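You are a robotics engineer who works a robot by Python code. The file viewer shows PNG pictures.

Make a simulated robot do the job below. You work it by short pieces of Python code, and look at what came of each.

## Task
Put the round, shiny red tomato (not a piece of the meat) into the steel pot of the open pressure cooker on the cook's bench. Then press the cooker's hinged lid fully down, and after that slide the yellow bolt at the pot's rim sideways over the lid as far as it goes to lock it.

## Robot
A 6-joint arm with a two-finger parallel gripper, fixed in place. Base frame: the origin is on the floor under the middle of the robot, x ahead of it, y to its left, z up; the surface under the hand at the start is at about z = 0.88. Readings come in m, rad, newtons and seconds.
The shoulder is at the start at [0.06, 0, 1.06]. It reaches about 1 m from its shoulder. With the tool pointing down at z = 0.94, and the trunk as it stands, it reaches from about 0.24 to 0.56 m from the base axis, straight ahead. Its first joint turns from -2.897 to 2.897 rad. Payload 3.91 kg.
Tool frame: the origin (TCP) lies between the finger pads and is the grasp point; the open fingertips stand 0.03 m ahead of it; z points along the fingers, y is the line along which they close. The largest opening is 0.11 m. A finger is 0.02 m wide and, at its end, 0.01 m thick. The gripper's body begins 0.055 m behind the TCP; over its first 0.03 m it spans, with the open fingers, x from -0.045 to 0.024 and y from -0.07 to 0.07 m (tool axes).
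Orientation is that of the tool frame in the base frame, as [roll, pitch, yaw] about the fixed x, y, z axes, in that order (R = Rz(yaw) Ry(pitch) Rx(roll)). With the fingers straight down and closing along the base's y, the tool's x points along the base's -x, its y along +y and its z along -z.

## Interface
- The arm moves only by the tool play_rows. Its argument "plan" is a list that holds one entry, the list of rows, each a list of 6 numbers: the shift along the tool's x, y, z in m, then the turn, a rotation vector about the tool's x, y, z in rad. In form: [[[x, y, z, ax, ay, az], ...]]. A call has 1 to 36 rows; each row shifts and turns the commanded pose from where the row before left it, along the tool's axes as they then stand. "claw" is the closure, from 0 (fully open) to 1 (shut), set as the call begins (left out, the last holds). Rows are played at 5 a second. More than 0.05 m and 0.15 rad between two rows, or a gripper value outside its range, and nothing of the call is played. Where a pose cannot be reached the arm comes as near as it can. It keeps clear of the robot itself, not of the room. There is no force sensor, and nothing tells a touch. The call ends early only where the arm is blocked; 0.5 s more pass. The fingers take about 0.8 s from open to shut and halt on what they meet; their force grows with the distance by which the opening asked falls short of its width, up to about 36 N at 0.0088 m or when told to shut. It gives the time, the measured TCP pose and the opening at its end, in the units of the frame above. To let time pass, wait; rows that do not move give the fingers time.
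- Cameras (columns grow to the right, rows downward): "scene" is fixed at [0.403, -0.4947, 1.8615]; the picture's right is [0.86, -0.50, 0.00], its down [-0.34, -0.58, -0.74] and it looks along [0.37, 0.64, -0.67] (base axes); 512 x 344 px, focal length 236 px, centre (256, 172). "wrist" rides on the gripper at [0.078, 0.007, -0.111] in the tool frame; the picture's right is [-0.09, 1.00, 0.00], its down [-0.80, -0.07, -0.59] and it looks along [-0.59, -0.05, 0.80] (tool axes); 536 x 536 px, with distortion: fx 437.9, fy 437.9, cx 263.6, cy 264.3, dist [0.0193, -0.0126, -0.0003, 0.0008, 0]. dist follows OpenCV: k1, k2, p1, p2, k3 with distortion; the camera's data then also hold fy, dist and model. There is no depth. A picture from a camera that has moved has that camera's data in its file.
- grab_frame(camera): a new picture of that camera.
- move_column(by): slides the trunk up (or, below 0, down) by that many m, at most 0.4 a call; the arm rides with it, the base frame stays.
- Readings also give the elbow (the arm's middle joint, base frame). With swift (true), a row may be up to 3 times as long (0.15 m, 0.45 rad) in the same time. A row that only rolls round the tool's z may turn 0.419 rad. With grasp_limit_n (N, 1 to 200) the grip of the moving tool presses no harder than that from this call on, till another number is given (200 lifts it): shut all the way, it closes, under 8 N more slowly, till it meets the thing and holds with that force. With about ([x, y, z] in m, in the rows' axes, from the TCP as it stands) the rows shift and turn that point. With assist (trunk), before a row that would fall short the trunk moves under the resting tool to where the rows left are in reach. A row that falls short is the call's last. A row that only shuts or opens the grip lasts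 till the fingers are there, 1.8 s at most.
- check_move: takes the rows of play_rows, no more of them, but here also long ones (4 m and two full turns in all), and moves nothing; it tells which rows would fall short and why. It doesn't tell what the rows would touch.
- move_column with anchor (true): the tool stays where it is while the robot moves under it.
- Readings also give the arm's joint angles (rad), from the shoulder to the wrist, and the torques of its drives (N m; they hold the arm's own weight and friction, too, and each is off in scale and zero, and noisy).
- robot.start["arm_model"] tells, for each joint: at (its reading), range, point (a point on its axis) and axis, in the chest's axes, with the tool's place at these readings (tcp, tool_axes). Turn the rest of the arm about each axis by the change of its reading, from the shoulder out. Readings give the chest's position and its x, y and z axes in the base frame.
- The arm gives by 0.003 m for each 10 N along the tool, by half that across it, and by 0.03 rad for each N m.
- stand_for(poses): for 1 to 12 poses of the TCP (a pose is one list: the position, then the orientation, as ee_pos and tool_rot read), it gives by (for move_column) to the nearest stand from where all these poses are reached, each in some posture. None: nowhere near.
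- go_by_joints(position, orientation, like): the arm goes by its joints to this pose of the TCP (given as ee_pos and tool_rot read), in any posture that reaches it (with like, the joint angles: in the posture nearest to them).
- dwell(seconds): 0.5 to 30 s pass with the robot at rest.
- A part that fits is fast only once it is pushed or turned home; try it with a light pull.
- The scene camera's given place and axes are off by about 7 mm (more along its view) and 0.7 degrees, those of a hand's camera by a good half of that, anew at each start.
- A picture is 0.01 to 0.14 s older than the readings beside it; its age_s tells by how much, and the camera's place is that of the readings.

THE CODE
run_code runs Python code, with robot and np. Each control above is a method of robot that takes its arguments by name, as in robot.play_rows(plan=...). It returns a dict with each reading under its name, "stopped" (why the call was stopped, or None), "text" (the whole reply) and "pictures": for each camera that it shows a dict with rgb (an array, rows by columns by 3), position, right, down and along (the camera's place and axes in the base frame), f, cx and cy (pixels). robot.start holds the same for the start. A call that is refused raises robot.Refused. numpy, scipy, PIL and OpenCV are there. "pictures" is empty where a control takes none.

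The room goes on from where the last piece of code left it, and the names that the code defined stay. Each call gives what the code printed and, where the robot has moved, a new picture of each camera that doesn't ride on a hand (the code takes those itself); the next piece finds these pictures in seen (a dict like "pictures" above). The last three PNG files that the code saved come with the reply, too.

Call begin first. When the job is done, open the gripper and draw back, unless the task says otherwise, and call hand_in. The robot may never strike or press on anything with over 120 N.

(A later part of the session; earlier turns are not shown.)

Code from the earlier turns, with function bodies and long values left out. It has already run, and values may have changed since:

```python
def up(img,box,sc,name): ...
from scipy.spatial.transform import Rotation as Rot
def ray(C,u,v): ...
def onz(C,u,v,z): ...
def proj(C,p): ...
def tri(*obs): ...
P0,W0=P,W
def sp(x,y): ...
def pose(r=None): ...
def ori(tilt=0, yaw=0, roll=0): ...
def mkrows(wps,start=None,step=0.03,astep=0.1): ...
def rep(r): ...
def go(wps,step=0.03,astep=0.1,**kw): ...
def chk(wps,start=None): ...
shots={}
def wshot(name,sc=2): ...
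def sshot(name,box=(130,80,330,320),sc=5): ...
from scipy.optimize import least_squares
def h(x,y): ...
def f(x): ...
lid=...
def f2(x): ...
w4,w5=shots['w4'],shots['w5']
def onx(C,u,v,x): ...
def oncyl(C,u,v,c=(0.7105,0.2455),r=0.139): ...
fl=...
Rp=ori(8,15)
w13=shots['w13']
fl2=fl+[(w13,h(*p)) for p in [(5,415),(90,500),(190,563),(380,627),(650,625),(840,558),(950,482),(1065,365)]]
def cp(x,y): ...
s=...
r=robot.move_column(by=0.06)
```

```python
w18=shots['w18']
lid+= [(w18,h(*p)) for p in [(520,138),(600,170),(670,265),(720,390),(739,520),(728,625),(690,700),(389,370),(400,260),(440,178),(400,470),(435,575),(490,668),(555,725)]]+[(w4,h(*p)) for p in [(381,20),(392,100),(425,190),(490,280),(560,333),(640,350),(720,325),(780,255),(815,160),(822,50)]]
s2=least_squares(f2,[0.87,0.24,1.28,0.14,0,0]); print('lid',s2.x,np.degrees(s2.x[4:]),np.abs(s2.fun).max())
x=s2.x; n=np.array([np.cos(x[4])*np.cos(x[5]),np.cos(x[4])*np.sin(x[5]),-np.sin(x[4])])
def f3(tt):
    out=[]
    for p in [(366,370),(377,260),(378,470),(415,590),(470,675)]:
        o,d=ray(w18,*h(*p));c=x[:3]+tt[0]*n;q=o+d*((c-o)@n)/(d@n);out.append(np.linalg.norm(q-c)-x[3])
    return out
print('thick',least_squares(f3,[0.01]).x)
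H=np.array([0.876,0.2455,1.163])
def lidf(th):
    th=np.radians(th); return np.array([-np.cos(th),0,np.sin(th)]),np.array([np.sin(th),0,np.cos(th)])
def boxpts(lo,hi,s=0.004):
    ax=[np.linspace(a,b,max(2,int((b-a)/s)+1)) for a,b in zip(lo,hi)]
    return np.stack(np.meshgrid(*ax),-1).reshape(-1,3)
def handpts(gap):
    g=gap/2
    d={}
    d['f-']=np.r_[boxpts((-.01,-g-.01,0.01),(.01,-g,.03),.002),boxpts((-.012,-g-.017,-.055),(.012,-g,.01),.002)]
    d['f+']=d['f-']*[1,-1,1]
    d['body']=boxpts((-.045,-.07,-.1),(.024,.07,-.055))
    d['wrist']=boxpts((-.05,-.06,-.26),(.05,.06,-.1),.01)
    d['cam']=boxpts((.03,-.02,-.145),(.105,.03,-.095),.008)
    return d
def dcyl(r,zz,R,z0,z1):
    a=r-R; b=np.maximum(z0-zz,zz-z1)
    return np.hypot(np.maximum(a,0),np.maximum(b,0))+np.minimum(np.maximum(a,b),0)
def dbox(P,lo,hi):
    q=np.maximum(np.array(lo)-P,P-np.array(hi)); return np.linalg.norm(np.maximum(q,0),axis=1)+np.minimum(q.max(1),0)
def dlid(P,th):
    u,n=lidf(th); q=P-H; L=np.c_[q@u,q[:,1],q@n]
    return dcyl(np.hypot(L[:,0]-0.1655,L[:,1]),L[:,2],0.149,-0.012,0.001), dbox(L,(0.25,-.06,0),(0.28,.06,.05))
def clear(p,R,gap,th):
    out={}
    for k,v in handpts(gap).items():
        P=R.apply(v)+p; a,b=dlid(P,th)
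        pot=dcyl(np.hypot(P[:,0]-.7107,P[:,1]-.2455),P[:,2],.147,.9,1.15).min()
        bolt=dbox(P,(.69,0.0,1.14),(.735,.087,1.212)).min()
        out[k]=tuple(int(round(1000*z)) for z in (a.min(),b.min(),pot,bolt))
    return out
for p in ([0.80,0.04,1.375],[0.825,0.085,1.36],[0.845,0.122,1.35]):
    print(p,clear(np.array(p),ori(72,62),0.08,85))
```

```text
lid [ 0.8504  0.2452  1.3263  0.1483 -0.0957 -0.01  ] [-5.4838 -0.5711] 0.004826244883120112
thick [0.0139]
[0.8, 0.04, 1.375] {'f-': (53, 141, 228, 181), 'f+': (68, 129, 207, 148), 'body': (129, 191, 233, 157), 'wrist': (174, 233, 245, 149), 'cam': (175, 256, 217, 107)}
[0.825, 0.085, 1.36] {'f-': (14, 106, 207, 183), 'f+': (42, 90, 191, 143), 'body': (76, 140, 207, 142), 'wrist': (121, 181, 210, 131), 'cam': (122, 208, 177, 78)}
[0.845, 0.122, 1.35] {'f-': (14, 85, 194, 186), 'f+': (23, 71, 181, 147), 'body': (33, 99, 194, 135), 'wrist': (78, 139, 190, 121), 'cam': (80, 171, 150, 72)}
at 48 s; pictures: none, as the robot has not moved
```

```python
Rl=ori(72,62)
wp=[((0.80,0.035,1.378),Rl),((0.82,0.07,1.365),Rl)]
chk(wp+[((0.848,0.122,1.35),Rl)])
go(wp,step=0.015,claw=0.25); C=wshot('w19'); sshot('s4',(190,80,330,220),7)
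u,n=lidf(85); print([proj(C,H+0.1655*u+k*n+[0,-0.1485,0])*2 for k in (-0.012,0.002)])
```

```text
every row is in reach
pos [0.8234 0.0728 1.3681] z [ 0.4577  0.8331 -0.3106] y [-0.877   0.4805 -0.0036] gap 0.0826 stop None 
  q [0.105, 0.874, 0.0, 0.405, 1.14, 1.307, -1.162] tq [-0.85, -28.27, 0.33, -8.78, 0.47, -0.45, -0.05] elb [0.3529, -0.0293, 1.429] chest 1.1197
[array([449.1222, 240.7205]), array([388.5606, 253.1373])]
at 51 s; pictures: scene, w19.png, s4.png
```

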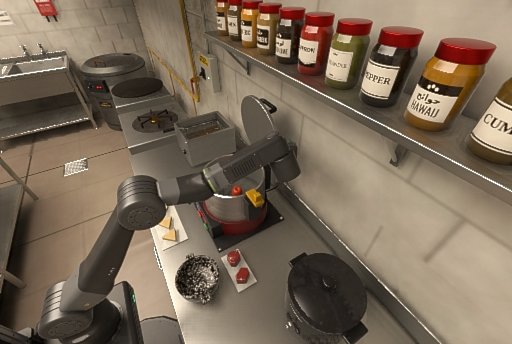

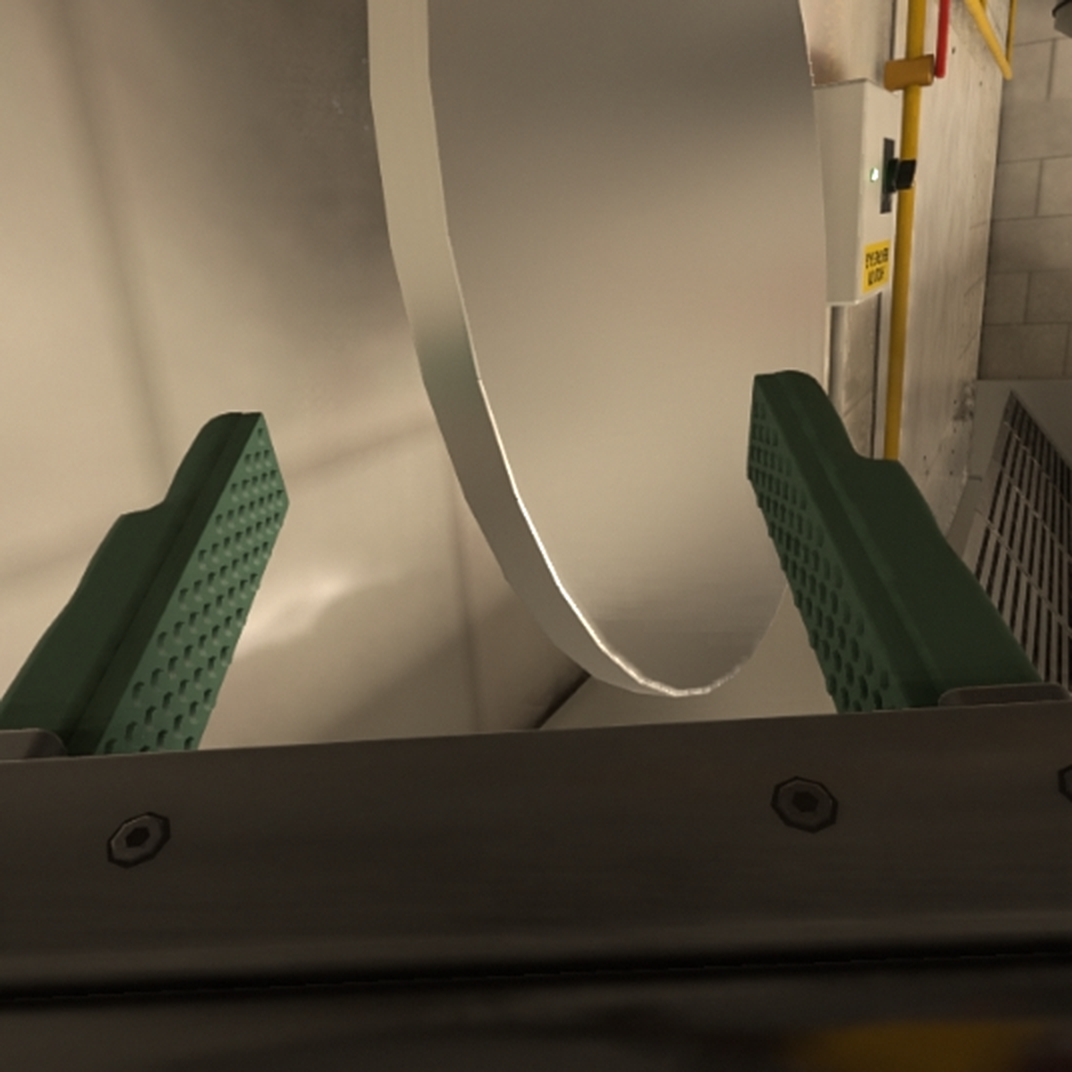

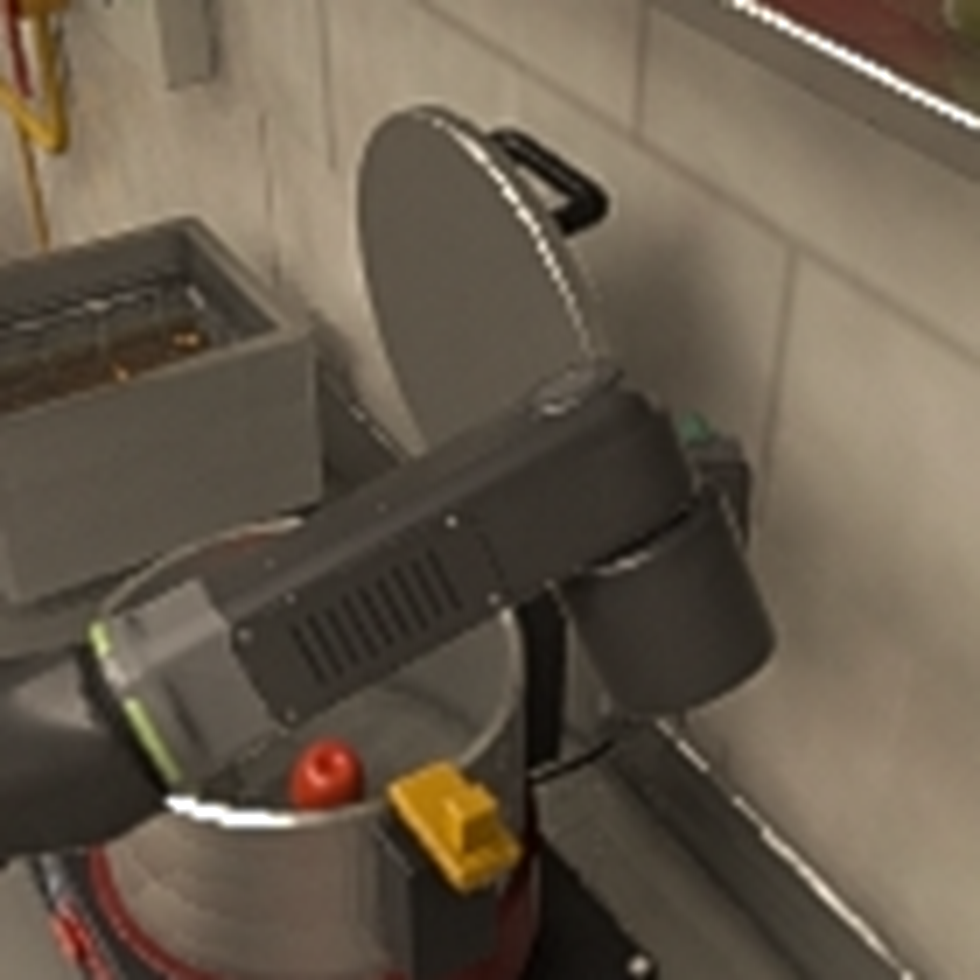

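```python
def lidpose(th,a,y,nn,psi,phi):
    u,n=lidf(th); psi,phi=np.radians([psi,phi]); w=np.cos(phi)*np.array([0,1,0])-np.sin(phi)*u
    z=np.cos(psi)*w+np.sin(psi)*n; yy=np.sin(psi)*w-np.cos(psi)*n
    p=H+a*u+nn*n; p[1]=y
    return p,Rot.from_matrix(np.c_[np.cross(yy,z),yy,z])
A=[lidpose(85,0.192,0.124,-0.014,25,22)]
B=[lidpose(th,0.192+0.01*k,0.124+0.006*k,-0.014,25-8*k,22) for th,k in zip(np.linspace(82,68,6),np.linspace(0,1,6))]
print(clear(*A[0],0.0826,85))
for p,R in B:
    th=next(t_ for t_ in np.arange(85,0,-0.5) if clear(p,R,0.0826,t_)['f-'][0]>=0 and dlid(R.apply(handpts(0.0826)['f+'])+p,t_)[0].min()>0)
    print(p,th,clear(p,R,0.0826,th))
chk(A+B)
```

```text
{'f-': (17, 72, 207, 199), 'f+': (27, 78, 173, 136), 'body': (32, 98, 181, 122), 'wrist': (77, 139, 182, 112), 'cam': (77, 171, 158, 82)}
[0.8354 0.124  1.3512] 85.0 {'f-': (7, 70, 206, 192), 'f+': (35, 85, 169, 129), 'body': (37, 103, 175, 114), 'wrist': (82, 144, 175, 104), 'cam': (81, 175, 153, 74)}
[0.8259 0.1252 1.3509] 84.5 {'f-': (0, 67, 205, 187), 'f+': (43, 90, 168, 124), 'body': (39, 106, 171, 110), 'wrist': (84, 147, 172, 101), 'cam': (83, 176, 151, 71)}
[0.8163 0.1264 1.3502] 81.5 {'f-': (0, 64, 203, 183), 'f+': (44, 89, 166, 120), 'body': (38, 104, 168, 106), 'wrist': (83, 145, 169, 97), 'cam': (82, 174, 149, 67)}
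[0.8067 0.1276 1.349 ] 78.5 {'f-': (1, 62, 202, 178), 'f+': (45, 87, 163, 115), 'body': (36, 102, 164, 102), 'wrist': (81, 143, 166, 93), 'cam': (80, 171, 147, 64)}
[0.797  0.1288 1.3473] 75.5 {'f-': (1, 59, 201, 173), 'f+': (46, 86, 160, 111), 'body': (35, 100, 159, 97), 'wrist': (80, 141, 162, 89), 'cam': (78, 169, 145, 60)}
[0.7873 0.13   1.345 ] 85.0 {'f-': (1, 59, 200, 168), 'f+': (83, 126, 156, 106), 'body': (49, 115, 155, 93), 'wrist': (94, 159, 158, 85), 'cam': (99, 186, 143, 56)}
every row is in reach
at 51 s; pictures: scene
```

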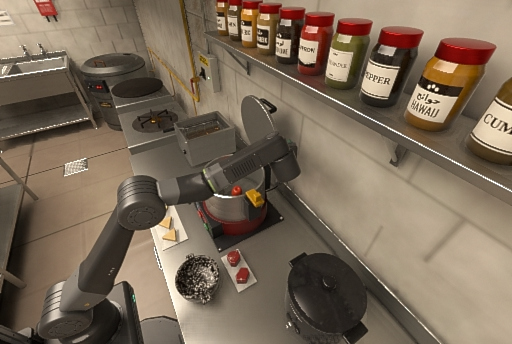

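```python
go(A,step=0.012); wshot('w20')
go(B,step=0.005); C=wshot('w21'); sshot('s5',(190,80,330,220),7)
```

```text
pos [0.8451 0.1245 1.3497] z [ 0.4386  0.8469 -0.3008] y [-0.8949  0.381  -0.2323] gap 0.0826 stop None 
  q [0.03, 0.937, 0.0, 0.346, 1.127, 1.251, -1.388] tq [-0.12, -29.36, 0.16, -8.98, 0.39, -0.35, -0.04] elb [0.3771, -0.0085, 1.4141] chest 1.1197
pos [0.7872 0.1271 1.3446] z [ 0.4206  0.8805 -0.2185] y [-0.8419  0.289  -0.4557] gap 0.0836 stop None 
  q [0.054, 0.785, 0.0, 0.663, 1.288, 1.223, -1.845] tq [-5.05, -26.72, 0.12, -8.57, 1.17, 1.53, -0.27] elb [0.3264, -0.0137, 1.4602] chest 1.1199
at 56 s; pictures: scene, w20.png, w21.png, s5.png
```

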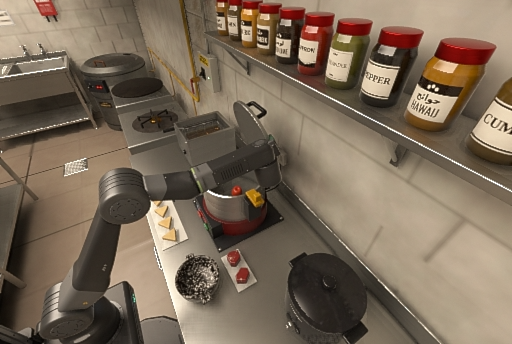

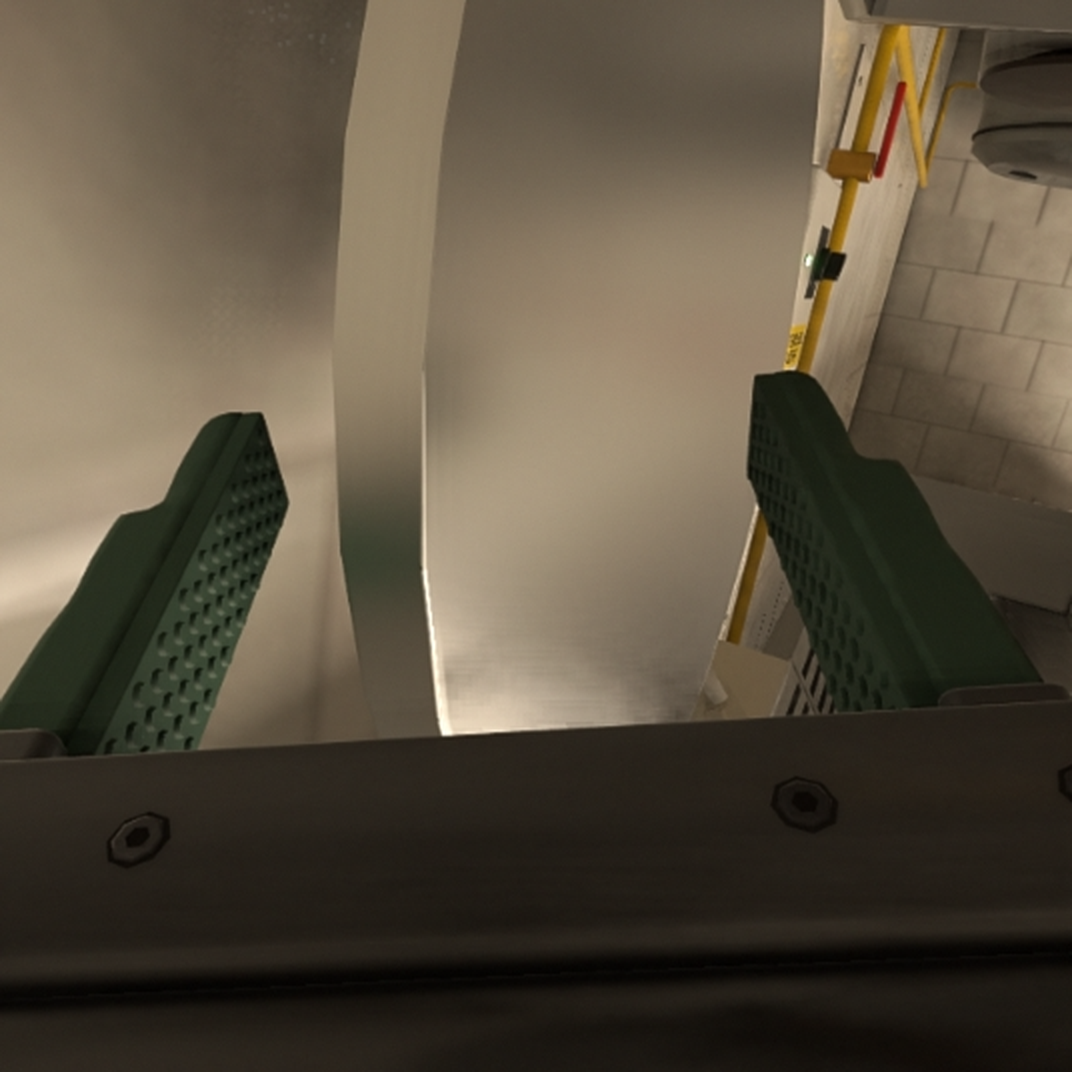

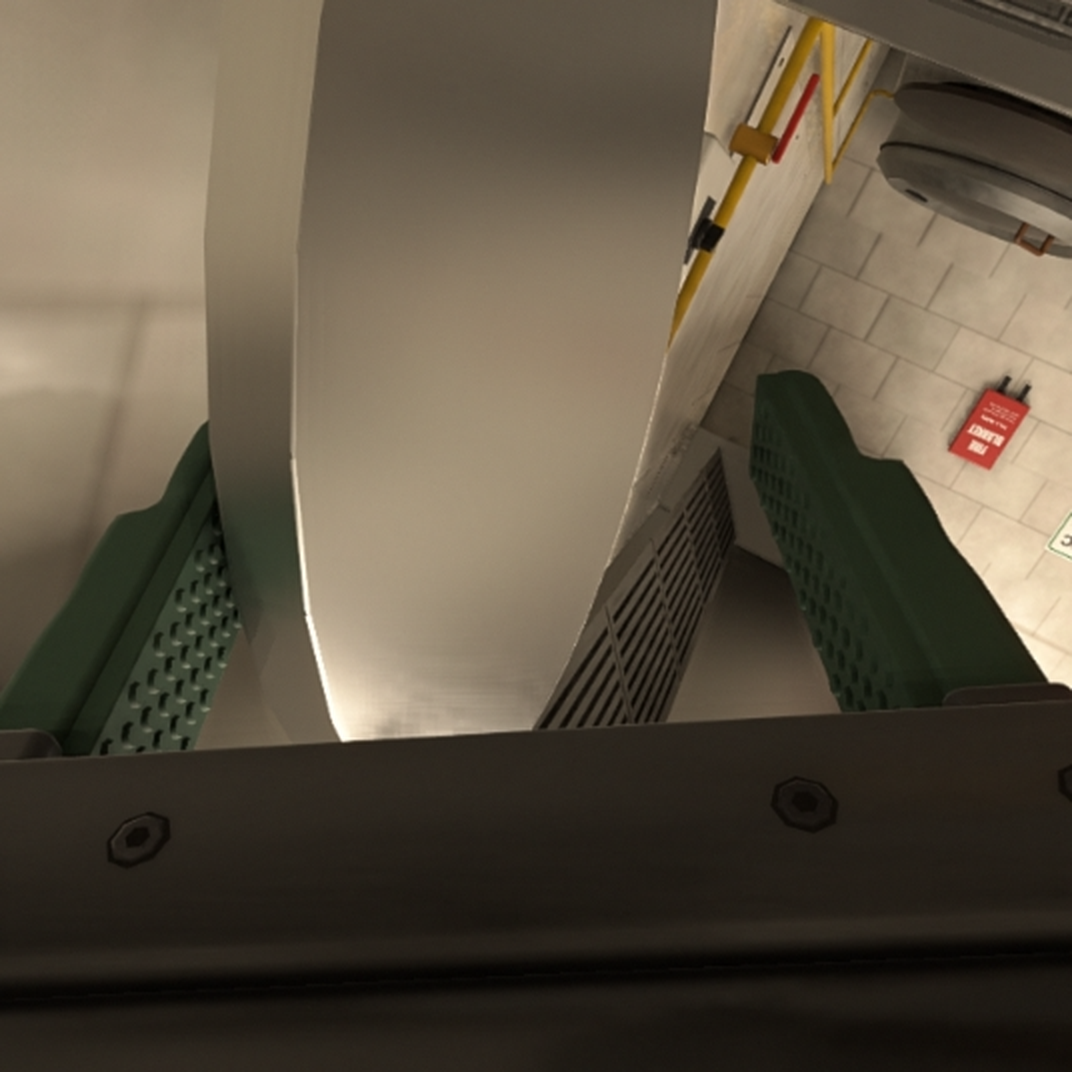

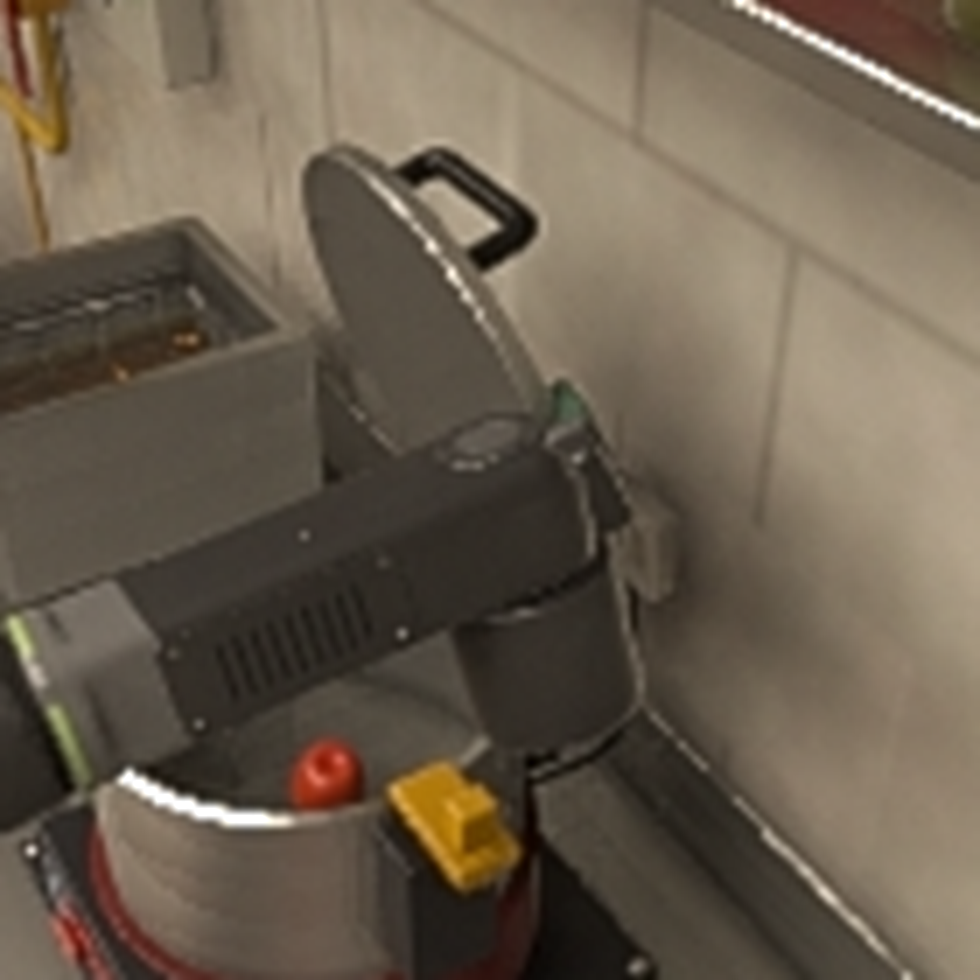

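```python
def lidangle(C,pts,top=False):
    def f(x):
        u,n=lidf(x[0]); c=H+0.1655*u+(0.002 if top else -0.012)*n
        ang=np.linspace(0,2*np.pi,1500); ring=np.array([proj(C,c+0.1485*(np.cos(a)*u+np.sin(a)*np.array([0,1,0]))) for a in ang])
        return np.mean([np.linalg.norm(ring-h(*p),axis=1).min()**2 for p in pts])
    ths=np.arange(-3,90,2.); b=ths[np.argmin([f([t_]) for t_ in ths])]; ths=np.arange(b-2,b+2,0.2); v=[f([t_]) for t_ in ths]
    return ths[np.argmin(v)],np.sqrt(min(v))
print(lidangle(shots['w21'],[(320,5),(297,250),(293,460),(307,615),(340,738),(717,10),(690,230),(640,470),(580,650)]))
go([lidpose(71.5,0.202,0.13,-0.014,17,22)],step=0.004); C=wshot('w22'); sshot('s6',(190,80,330,220),7)
```

```text
(np.float64(74.20000000000002), np.float64(1.3166137199945935))
pos [0.7959 0.134  1.3522] z [ 0.3849  0.8872 -0.2543] y [-0.8716  0.2587 -0.4165] gap 0.0827 stop None 
  q [0.042, 0.827, 0.0, 0.557, 1.236, 1.272, -1.731] tq [-0.44, -25.98, 0.29, -8.74, 0.68, -0.2, -0.09] elb [0.3427, -0.0136, 1.4476] chest 1.1201
at 57 s; pictures: scene, w22.png, s6.png
```

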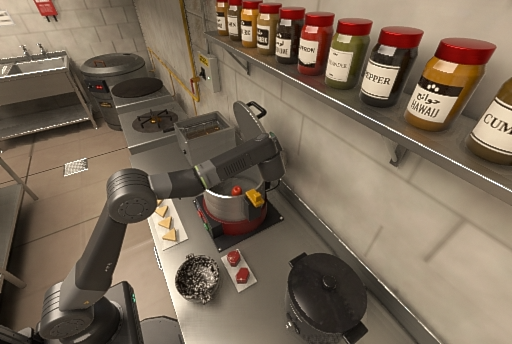

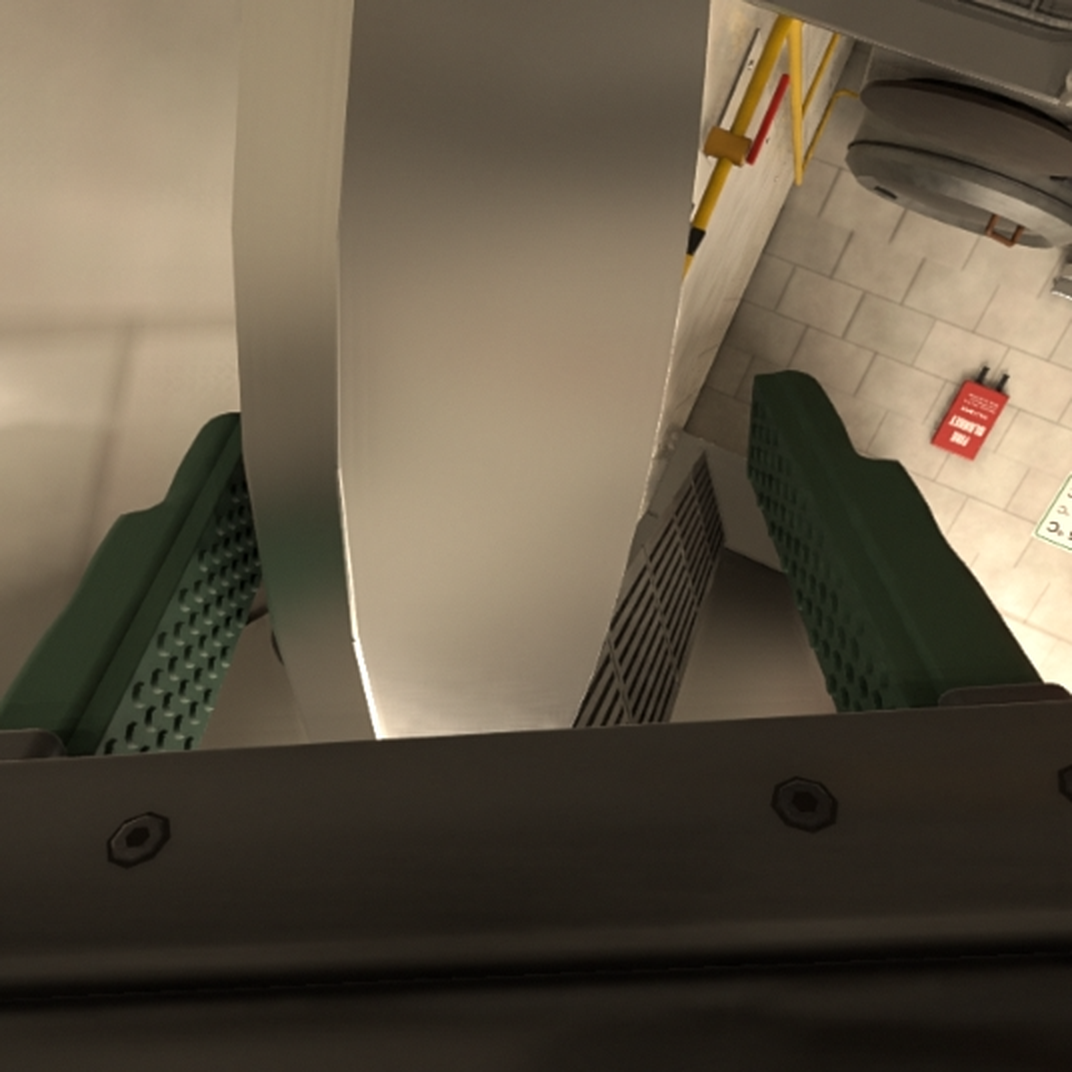

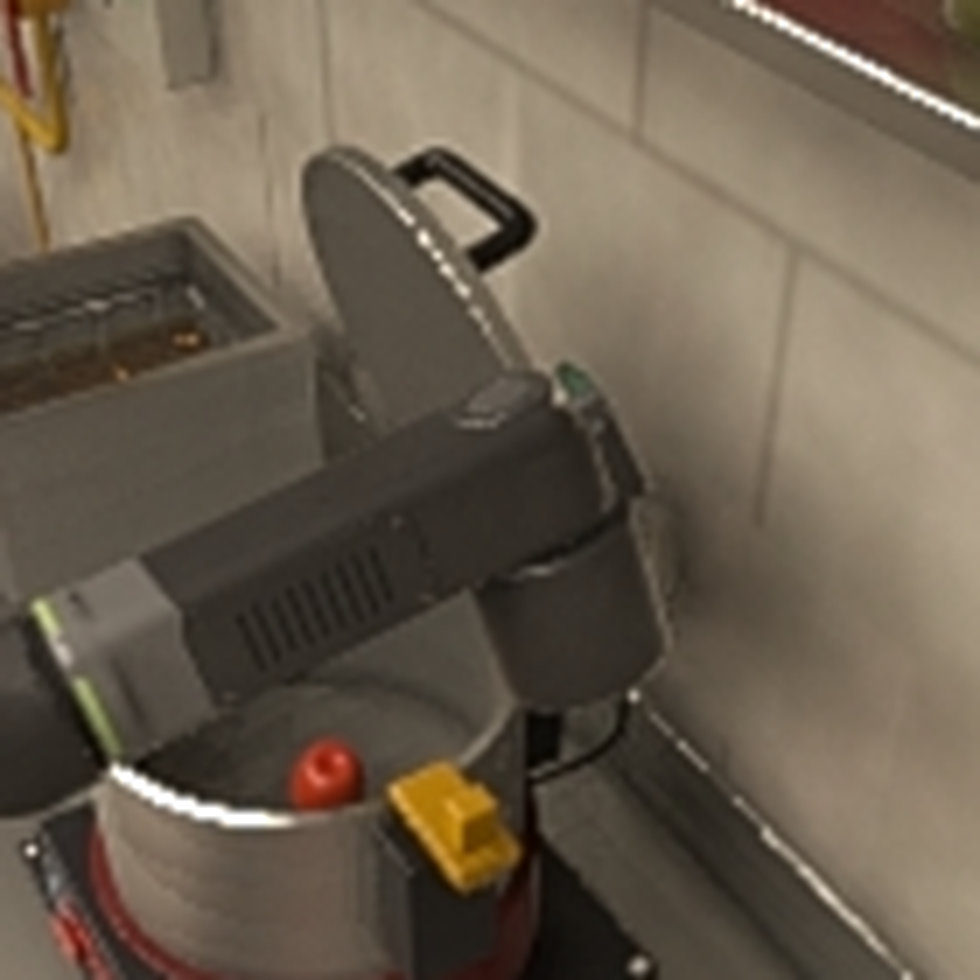

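```python
B=[lidpose(69-27*k,0.202+0.025*k,0.13+0.012*k,-0.014,17-7*k,22+14*k) for k in np.linspace(0,1,10)]
for (p,R),k in zip(B,np.linspace(0,1,10)):
    Pf=R.apply(handpts(0.0826)['f-'])+p
    th=next(t_ for t_ in np.arange(69-27*k,90,0.25) if dlid(Pf,t_)[0].min()<0)
    print(p,th,clear(p,R,0.0826,th))
chk(B)
```

```text
[0.7905 0.13   1.3466] 74.25 {'f-': (0, 56, 200, 171), 'f+': (49, 87, 158, 109), 'body': (34, 99, 157, 95), 'wrist': (79, 140, 161, 88), 'cam': (77, 167, 145, 59)}
[0.7799 0.1313 1.3444] 71.25 {'f-': (-1, 53, 200, 166), 'f+': (50, 86, 153, 105), 'body': (34, 96, 153, 91), 'wrist': (79, 136, 158, 85), 'cam': (77, 164, 145, 56)}
[0.7693 0.1327 1.3416] 68.25 {'f-': (-1, 51, 198, 161), 'f+': (50, 85, 148, 100), 'body': (33, 92, 148, 86), 'wrist': (78, 133, 155, 81), 'cam': (76, 162, 145, 53)}
[0.7587 0.134  1.3382] 65.0 {'f-': (0, 48, 197, 156), 'f+': (50, 84, 142, 95), 'body': (32, 89, 143, 81), 'wrist': (77, 129, 152, 77), 'cam': (75, 158, 144, 51)}
[0.7482 0.1353 1.3341] 62.0 {'f-': (0, 45, 195, 151), 'f+': (51, 83, 136, 89), 'body': (32, 85, 137, 75), 'wrist': (77, 126, 149, 74), 'cam': (75, 156, 143, 50)}
[0.7378 0.1367 1.3294] 59.25 {'f-': (-1, 42, 192, 146), 'f+': (52, 83, 130, 83), 'body': (32, 82, 131, 70), 'wrist': (77, 123, 145, 70), 'cam': (75, 153, 142, 48)}
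[0.7275 0.138  1.3241] 56.0 {'f-': (0, 40, 189, 141), 'f+': (52, 82, 123, 78), 'body': (31, 79, 124, 66), 'wrist': (76, 120, 140, 68), 'cam': (74, 151, 140, 46)}
[0.7174 0.1393 1.3182] 53.0 {'f-': (0, 37, 185, 136), 'f+': (53, 81, 115, 73), 'body': (31, 76, 117, 63), 'wrist': (76, 117, 136, 66), 'cam': (74, 148, 138, 43)}
[0.7076 0.1407 1.3116] 50.0 {'f-': (0, 35, 180, 131), 'f+': (54, 81, 107, 69), 'body': (31, 73, 109, 62), 'wrist': (76, 115, 131, 66), 'cam': (74, 146, 136, 40)}
[0.6979 0.142  1.3045] 47.0 {'f-': (0, 32, 174, 126), 'f+': (54, 80, 99, 67), 'body': (30, 70, 102, 62), 'wrist': (75, 113, 126, 67), 'cam': (74, 144, 133, 36)}
every row is in reach
at 57 s; pictures: scene
```

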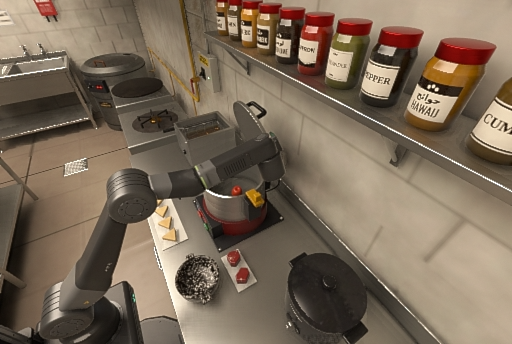

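```python
go(B,step=0.006); 
go([lidpose(45.5,0.227,0.142,-0.014,10,36)],step=0.005); C=wshot('w23'); sshot('s7',(190,80,330,220),7)
```

```text
pos [0.6994 0.1404 1.3037] z [ 0.5395  0.8029 -0.2534] y [-0.5848  0.1408 -0.7989] gap 0.0832 stop None 
  q [0.017, 0.552, 0.0, 1.14, 1.342, 0.984, -2.517] tq [0.21, -20.34, -0.16, -7.77, 0.38, 0.26, -0.04] elb [0.2447, -0.0012, 1.5159] chest 1.1201
pos [0.707  0.1421 1.3154] z [ 0.5359  0.7923 -0.2918] y [-0.6276  0.1427 -0.7653] gap 0.0825 stop None 
  q [0.0, 0.553, 0.0, 1.087, 1.264, 0.983, -2.386] tq [-0.21, -20.95, 0.19, -9.2, 0.49, -0.17, -0.01] elb [0.2432, -0.0004, 1.5121] chest 1.1195
at 62 s; pictures: scene, w23.png, s7.png
```

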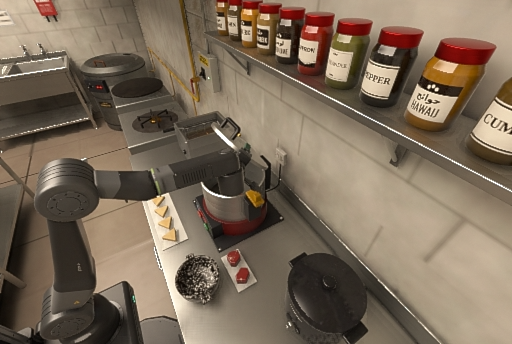

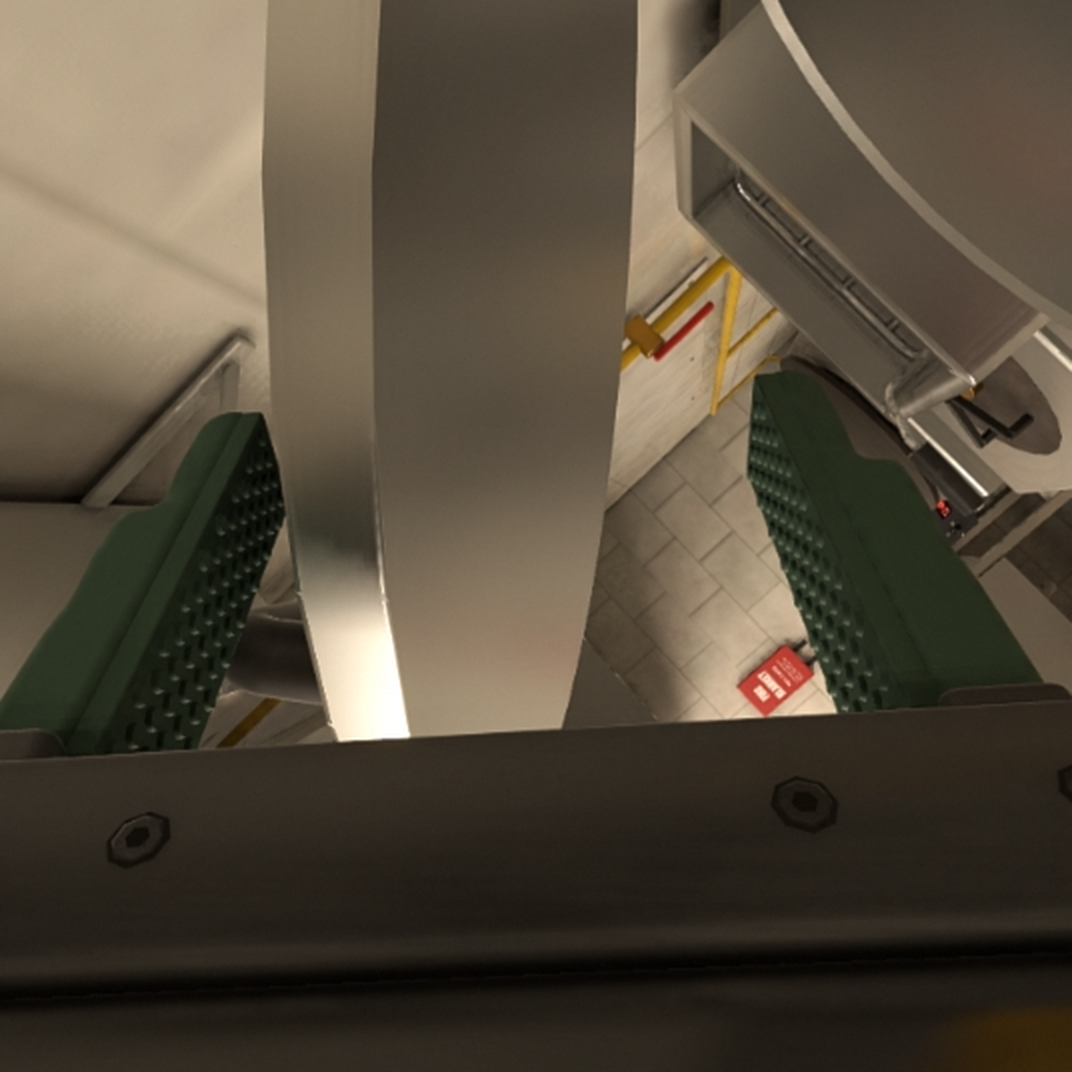

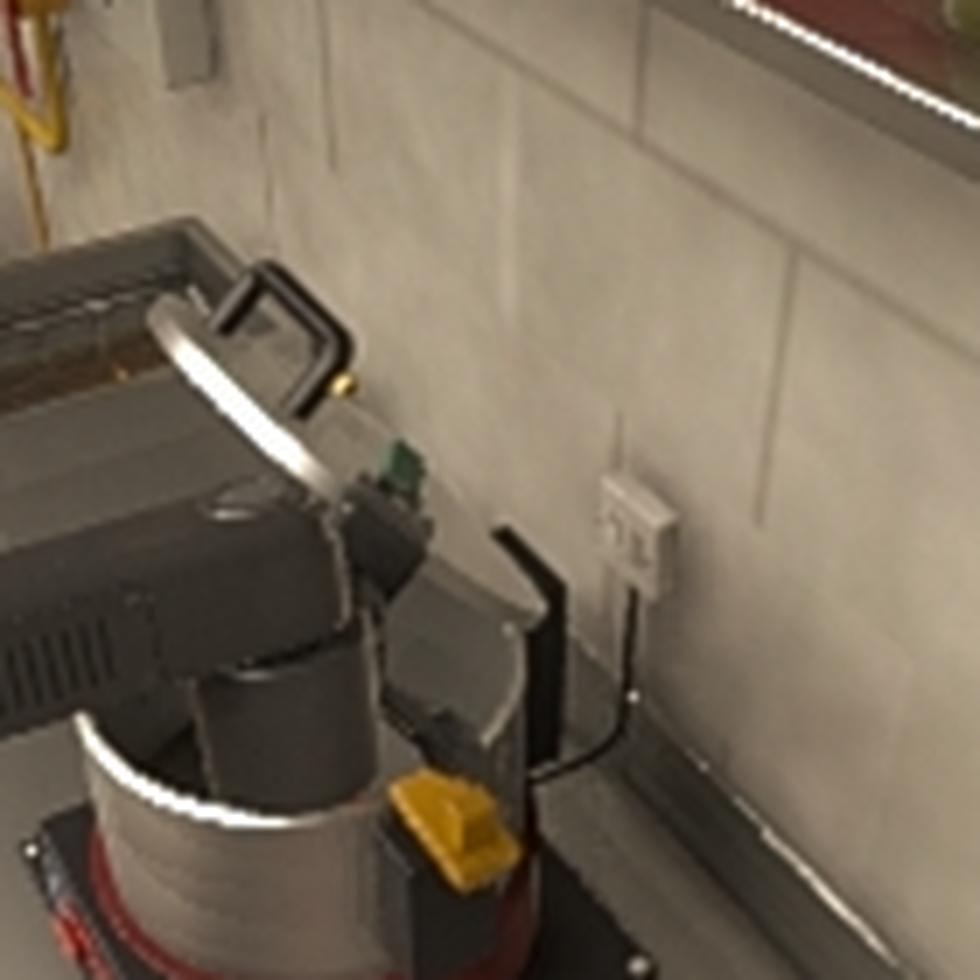

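```python
print(lidangle(shots['w23'],[(380,5),(372,180),(374,400),(385,600),(408,735),(637,10),(632,230),(608,470),(585,640)]))
p,R=pose(); z=R.as_matrix()[:,2]
Rh=ori(55,0,-90)
wp=[(p-0.09*z,R),((0.58,0.06,1.43),ori(55,25,-80)),((0.60,0.15,1.47),ori(50,10,-90))]
def pathclear(wp,gap,th,N=6):
    p,R=pose(); m={}
    for q,Q in wp:
        q=np.array(q); rv=(R.inv()*Q).as_rotvec()
        for s_ in np.linspace(0,1,N+1)[1:]:
            for k,v in clear(p+(q-p)*s_,R*Rot.from_rotvec(rv*s_),gap,th).items(): m[k]=np.minimum(m.get(k,v),v)
        p,R=q,Q
    return m
print(pathclear(wp,0.083,47)); chk(wp)
```

```text
(np.float64(48.000000000000014), np.float64(2.7493856667195713))
{'f-': array([ 15,  37, 187, 135]), 'f+': array([ 45,  68, 115,  74]), 'body': array([ 43,  81, 123,  76]), 'wrist': array([ 88, 124, 149,  83]), 'cam': array([ 86, 153, 154,  52])}
every row is in reach
at 62 s; pictures: scene
```

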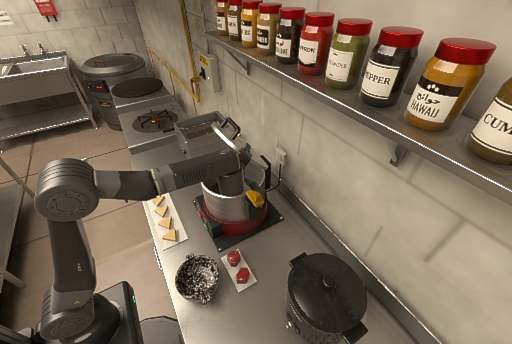

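```python
go(wp,step=0.02); wshot('w24')
go([((0.61,0.2455,1.475),ori(50,0,-90))],step=0.02); wshot('w25'); sshot('s8',(190,80,330,220),7)
```

```text
pos [0.5981 0.1501 1.4706] z [ 0.7552  0.1356 -0.6413] y [-0.6314 -0.112  -0.7673] gap 0.0825 stop None 
  q [-0.463, 0.206, 0.0, 1.131, -0.265, 0.969, -1.23] tq [0.26, -12.48, 0.42, -9.03, -1.15, -0.82, -0.06] elb [0.0952, 0.0194, 1.5531] chest 1.1201
pos [0.6116 0.2436 1.4749] z [ 0.7634 -0.001  -0.6459] y [-0.6459 -0.007  -0.7634] gap 0.0825 stop None 
  q [-0.674, 0.363, 0.0, 0.976, -0.553, 1.124, -0.84] tq [0.28, -16.89, 0.19, -9.02, -1.33, -0.68, -0.06] elb [0.1438, 0.0664, 1.54] chest 1.1201
at 69 s; pictures: scene, w24.png, w25.png, s8.png
```

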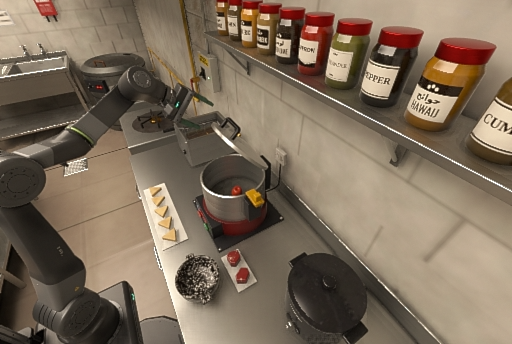

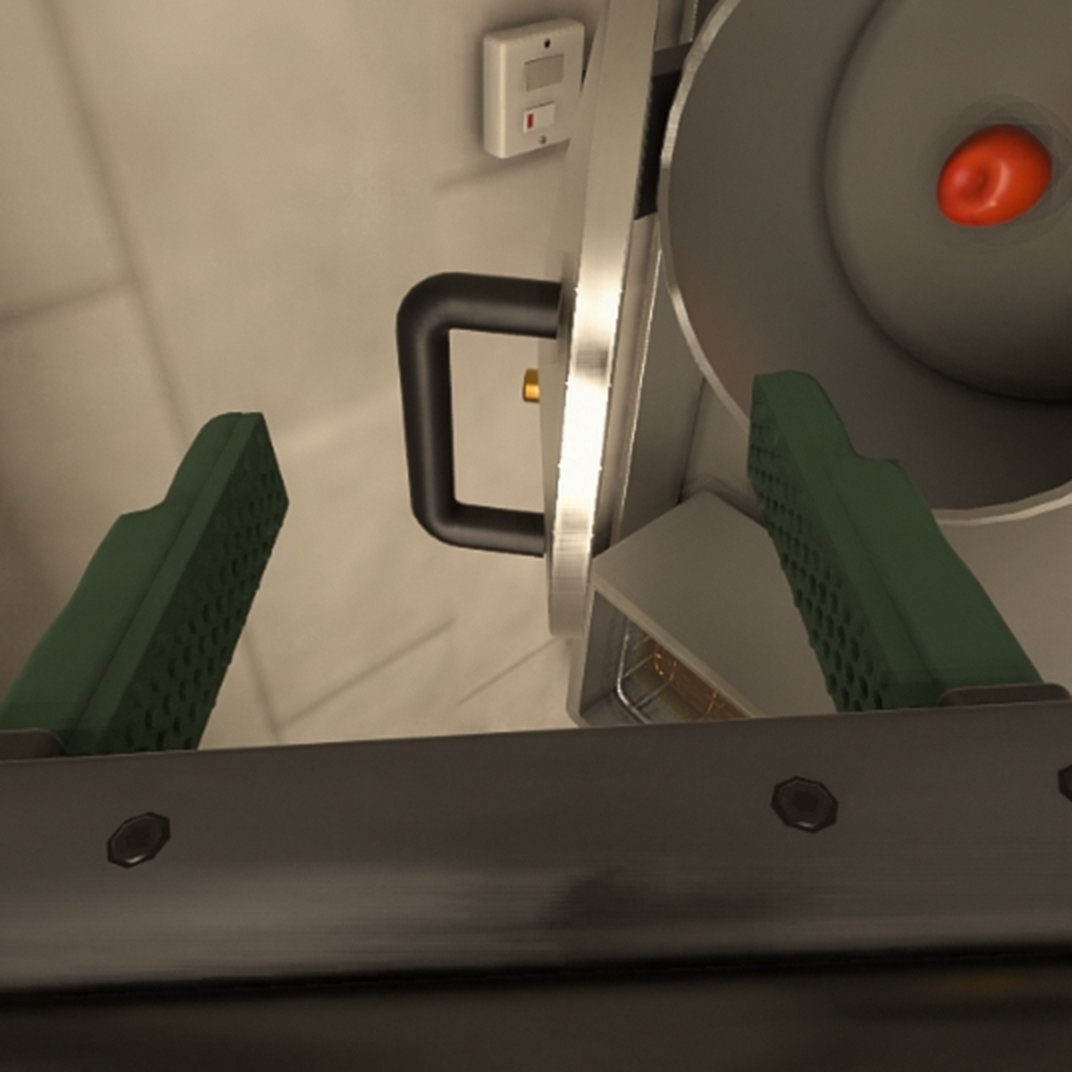

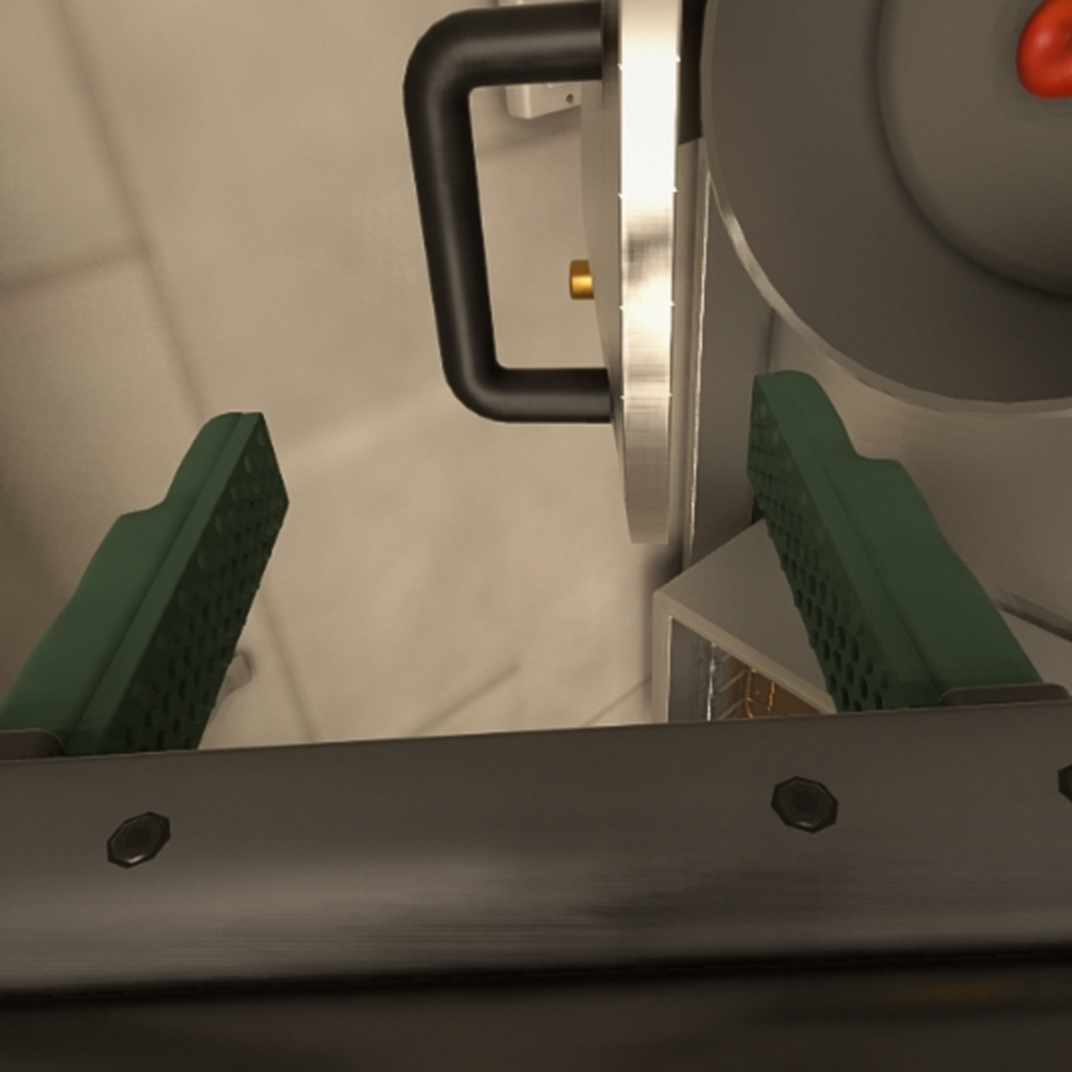

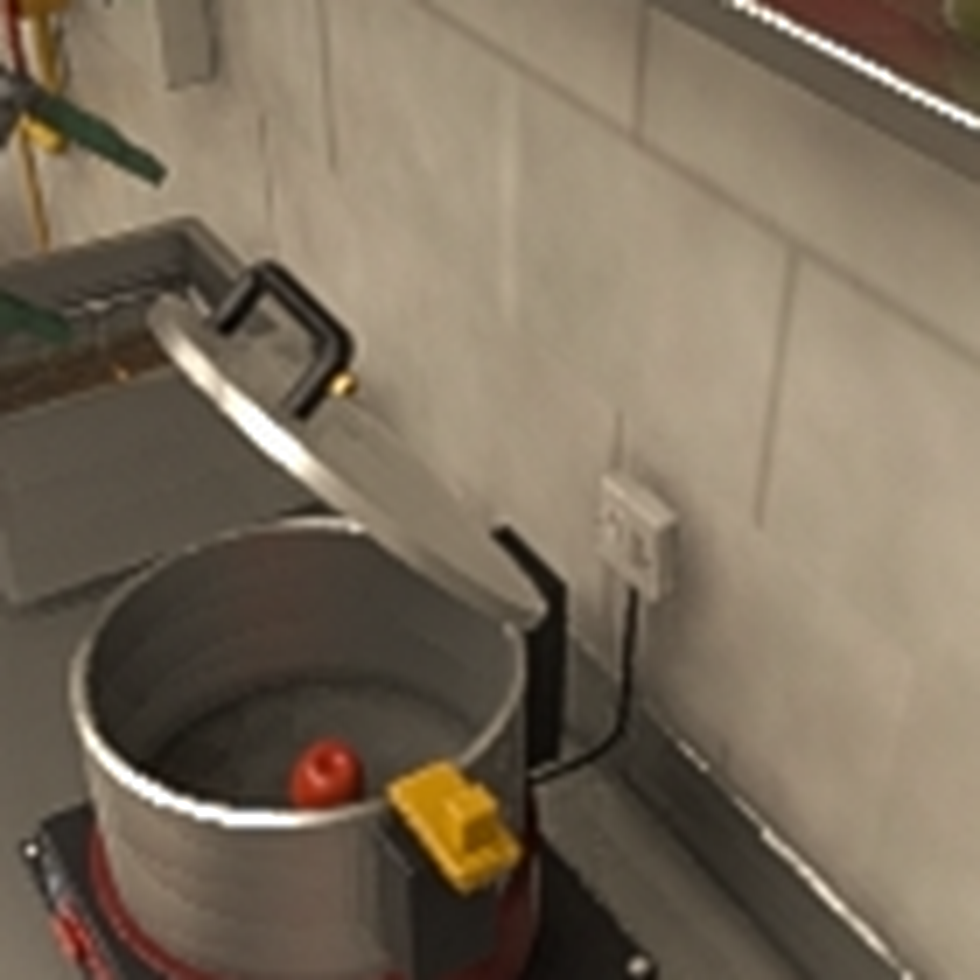

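```python
w24,w25=shots['w24'],shots['w25']; S8=shots['s8']
def s8(x,y): return (190+x/7-0.5,80+y/7-0.5)
u,n=lidf(47.5)
for nm,a,b,c in [('c-',(424,302),(437,50),(343,350)),('c+',(435,524),(472,394),(266,270)),('b-',(560,310),(603,41),(299,412)),('b+',(545,535),(610,395),(223,328)),('valve',(525,386),(571,280),(346,381))]:
    q,e=tri((w24,*h(*a)),(w25,*h(*b))); q2,e2=tri((w24,*h(*a)),(w25,*h(*b)),(S8,*s8(*c)))
    print(nm,q,e,'lid a,n',(q-H)@u,(q-H)@n,'| with scene',q2,e2)
q=np.array([0.73,0.2455,1.385]); print('dia',58/2/437.9*((q-w25['position'])@w25['along']))
print(lidangle(w25,[(680,60),(676,190),(673,305),(670,400),(668,535)]),lidangle(w24,[(659,10),(637,190),(620,310),(602,470),(585,630)]))
```

```text
c- [0.7307 0.1993 1.399 ] [0.0004, 0.0004] lid a,n 0.272151233341011 0.05236704483097599 | with scene [0.7312 0.1986 1.395 ] [0.0033, 0.0037, 0.0069]
c+ [0.7321 0.2966 1.4007] [0.0014, 0.0014] lid a,n 0.27245340276314334 0.05447996554426488 | with scene [0.7295 0.2934 1.3984] [0.0026, 0.0052, 0.0078]
b- [0.7033 0.2009 1.3666] [0.0009, 0.0009] lid a,n 0.26684263619076126 0.010223851756166474 | with scene [0.7047 0.2012 1.3615] [0.0028, 0.0036, 0.0059]
b+ [0.703  0.3002 1.368 ] [0.001, 0.001] lid a,n 0.2680098820179184 0.010998855300373069 | with scene [0.7034 0.3004 1.3637] [0.0029, 0.0042, 0.0068]
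valve [0.7839 0.2989 1.3105] [0.0011, 0.0011] lid a,n 0.17100903312269483 0.03177389417922682 | with scene [0.7796 0.2958 1.3084] [0.0036, 0.006, 0.0096]
dia 0.0170234178807947
(np.float64(48.60000000000002), np.float64(1.1602338128607284)) (np.float64(47.80000000000004), np.float64(0.81806780238043))
at 69 s; pictures: none, as the robot has not moved
```

```python
def barp(th,dn=0):
    u,n=lidf(th); q=H+0.271*u+(0.049+dn)*n; q[1]=0.245; return q
def hpose(th,tilt,back=0.005,dn=0):
    R=ori(tilt,0,-90); return barp(th,dn)-back*R.as_matrix()[:,2],R
print(barp(48))
arc=[hpose(48-45*k,46+24*k) for k in np.linspace(0,1,16)]
chk([hpose(48,46,0.05,0.002)]+arc)
go([hpose(48,46,0.06,0.002)],step=0.015,claw=1-0.034/0.11,grasp_limit_n=20); C=wshot('w26'); print(proj(C,barp(48))*2)
```

```text
[0.7311 0.245  1.3972]
every row is in reach
pos [0.6903 0.2466 1.4404] z [ 0.7206  0.0012 -0.6934] y [-0.6934  0.0044 -0.7205] gap 0.0488 stop None 
  q [-0.579, 0.55, 0.0, 0.763, -0.445, 1.152, -0.946] tq [-0.22, -21.15, -0.03, -9.02, -1.31, -0.69, 0.0] elb [0.2111, 0.0993, 1.5105] chest 1.1188
[538.6113 331.7577]
at 70 s; pictures: scene, w26.png
```

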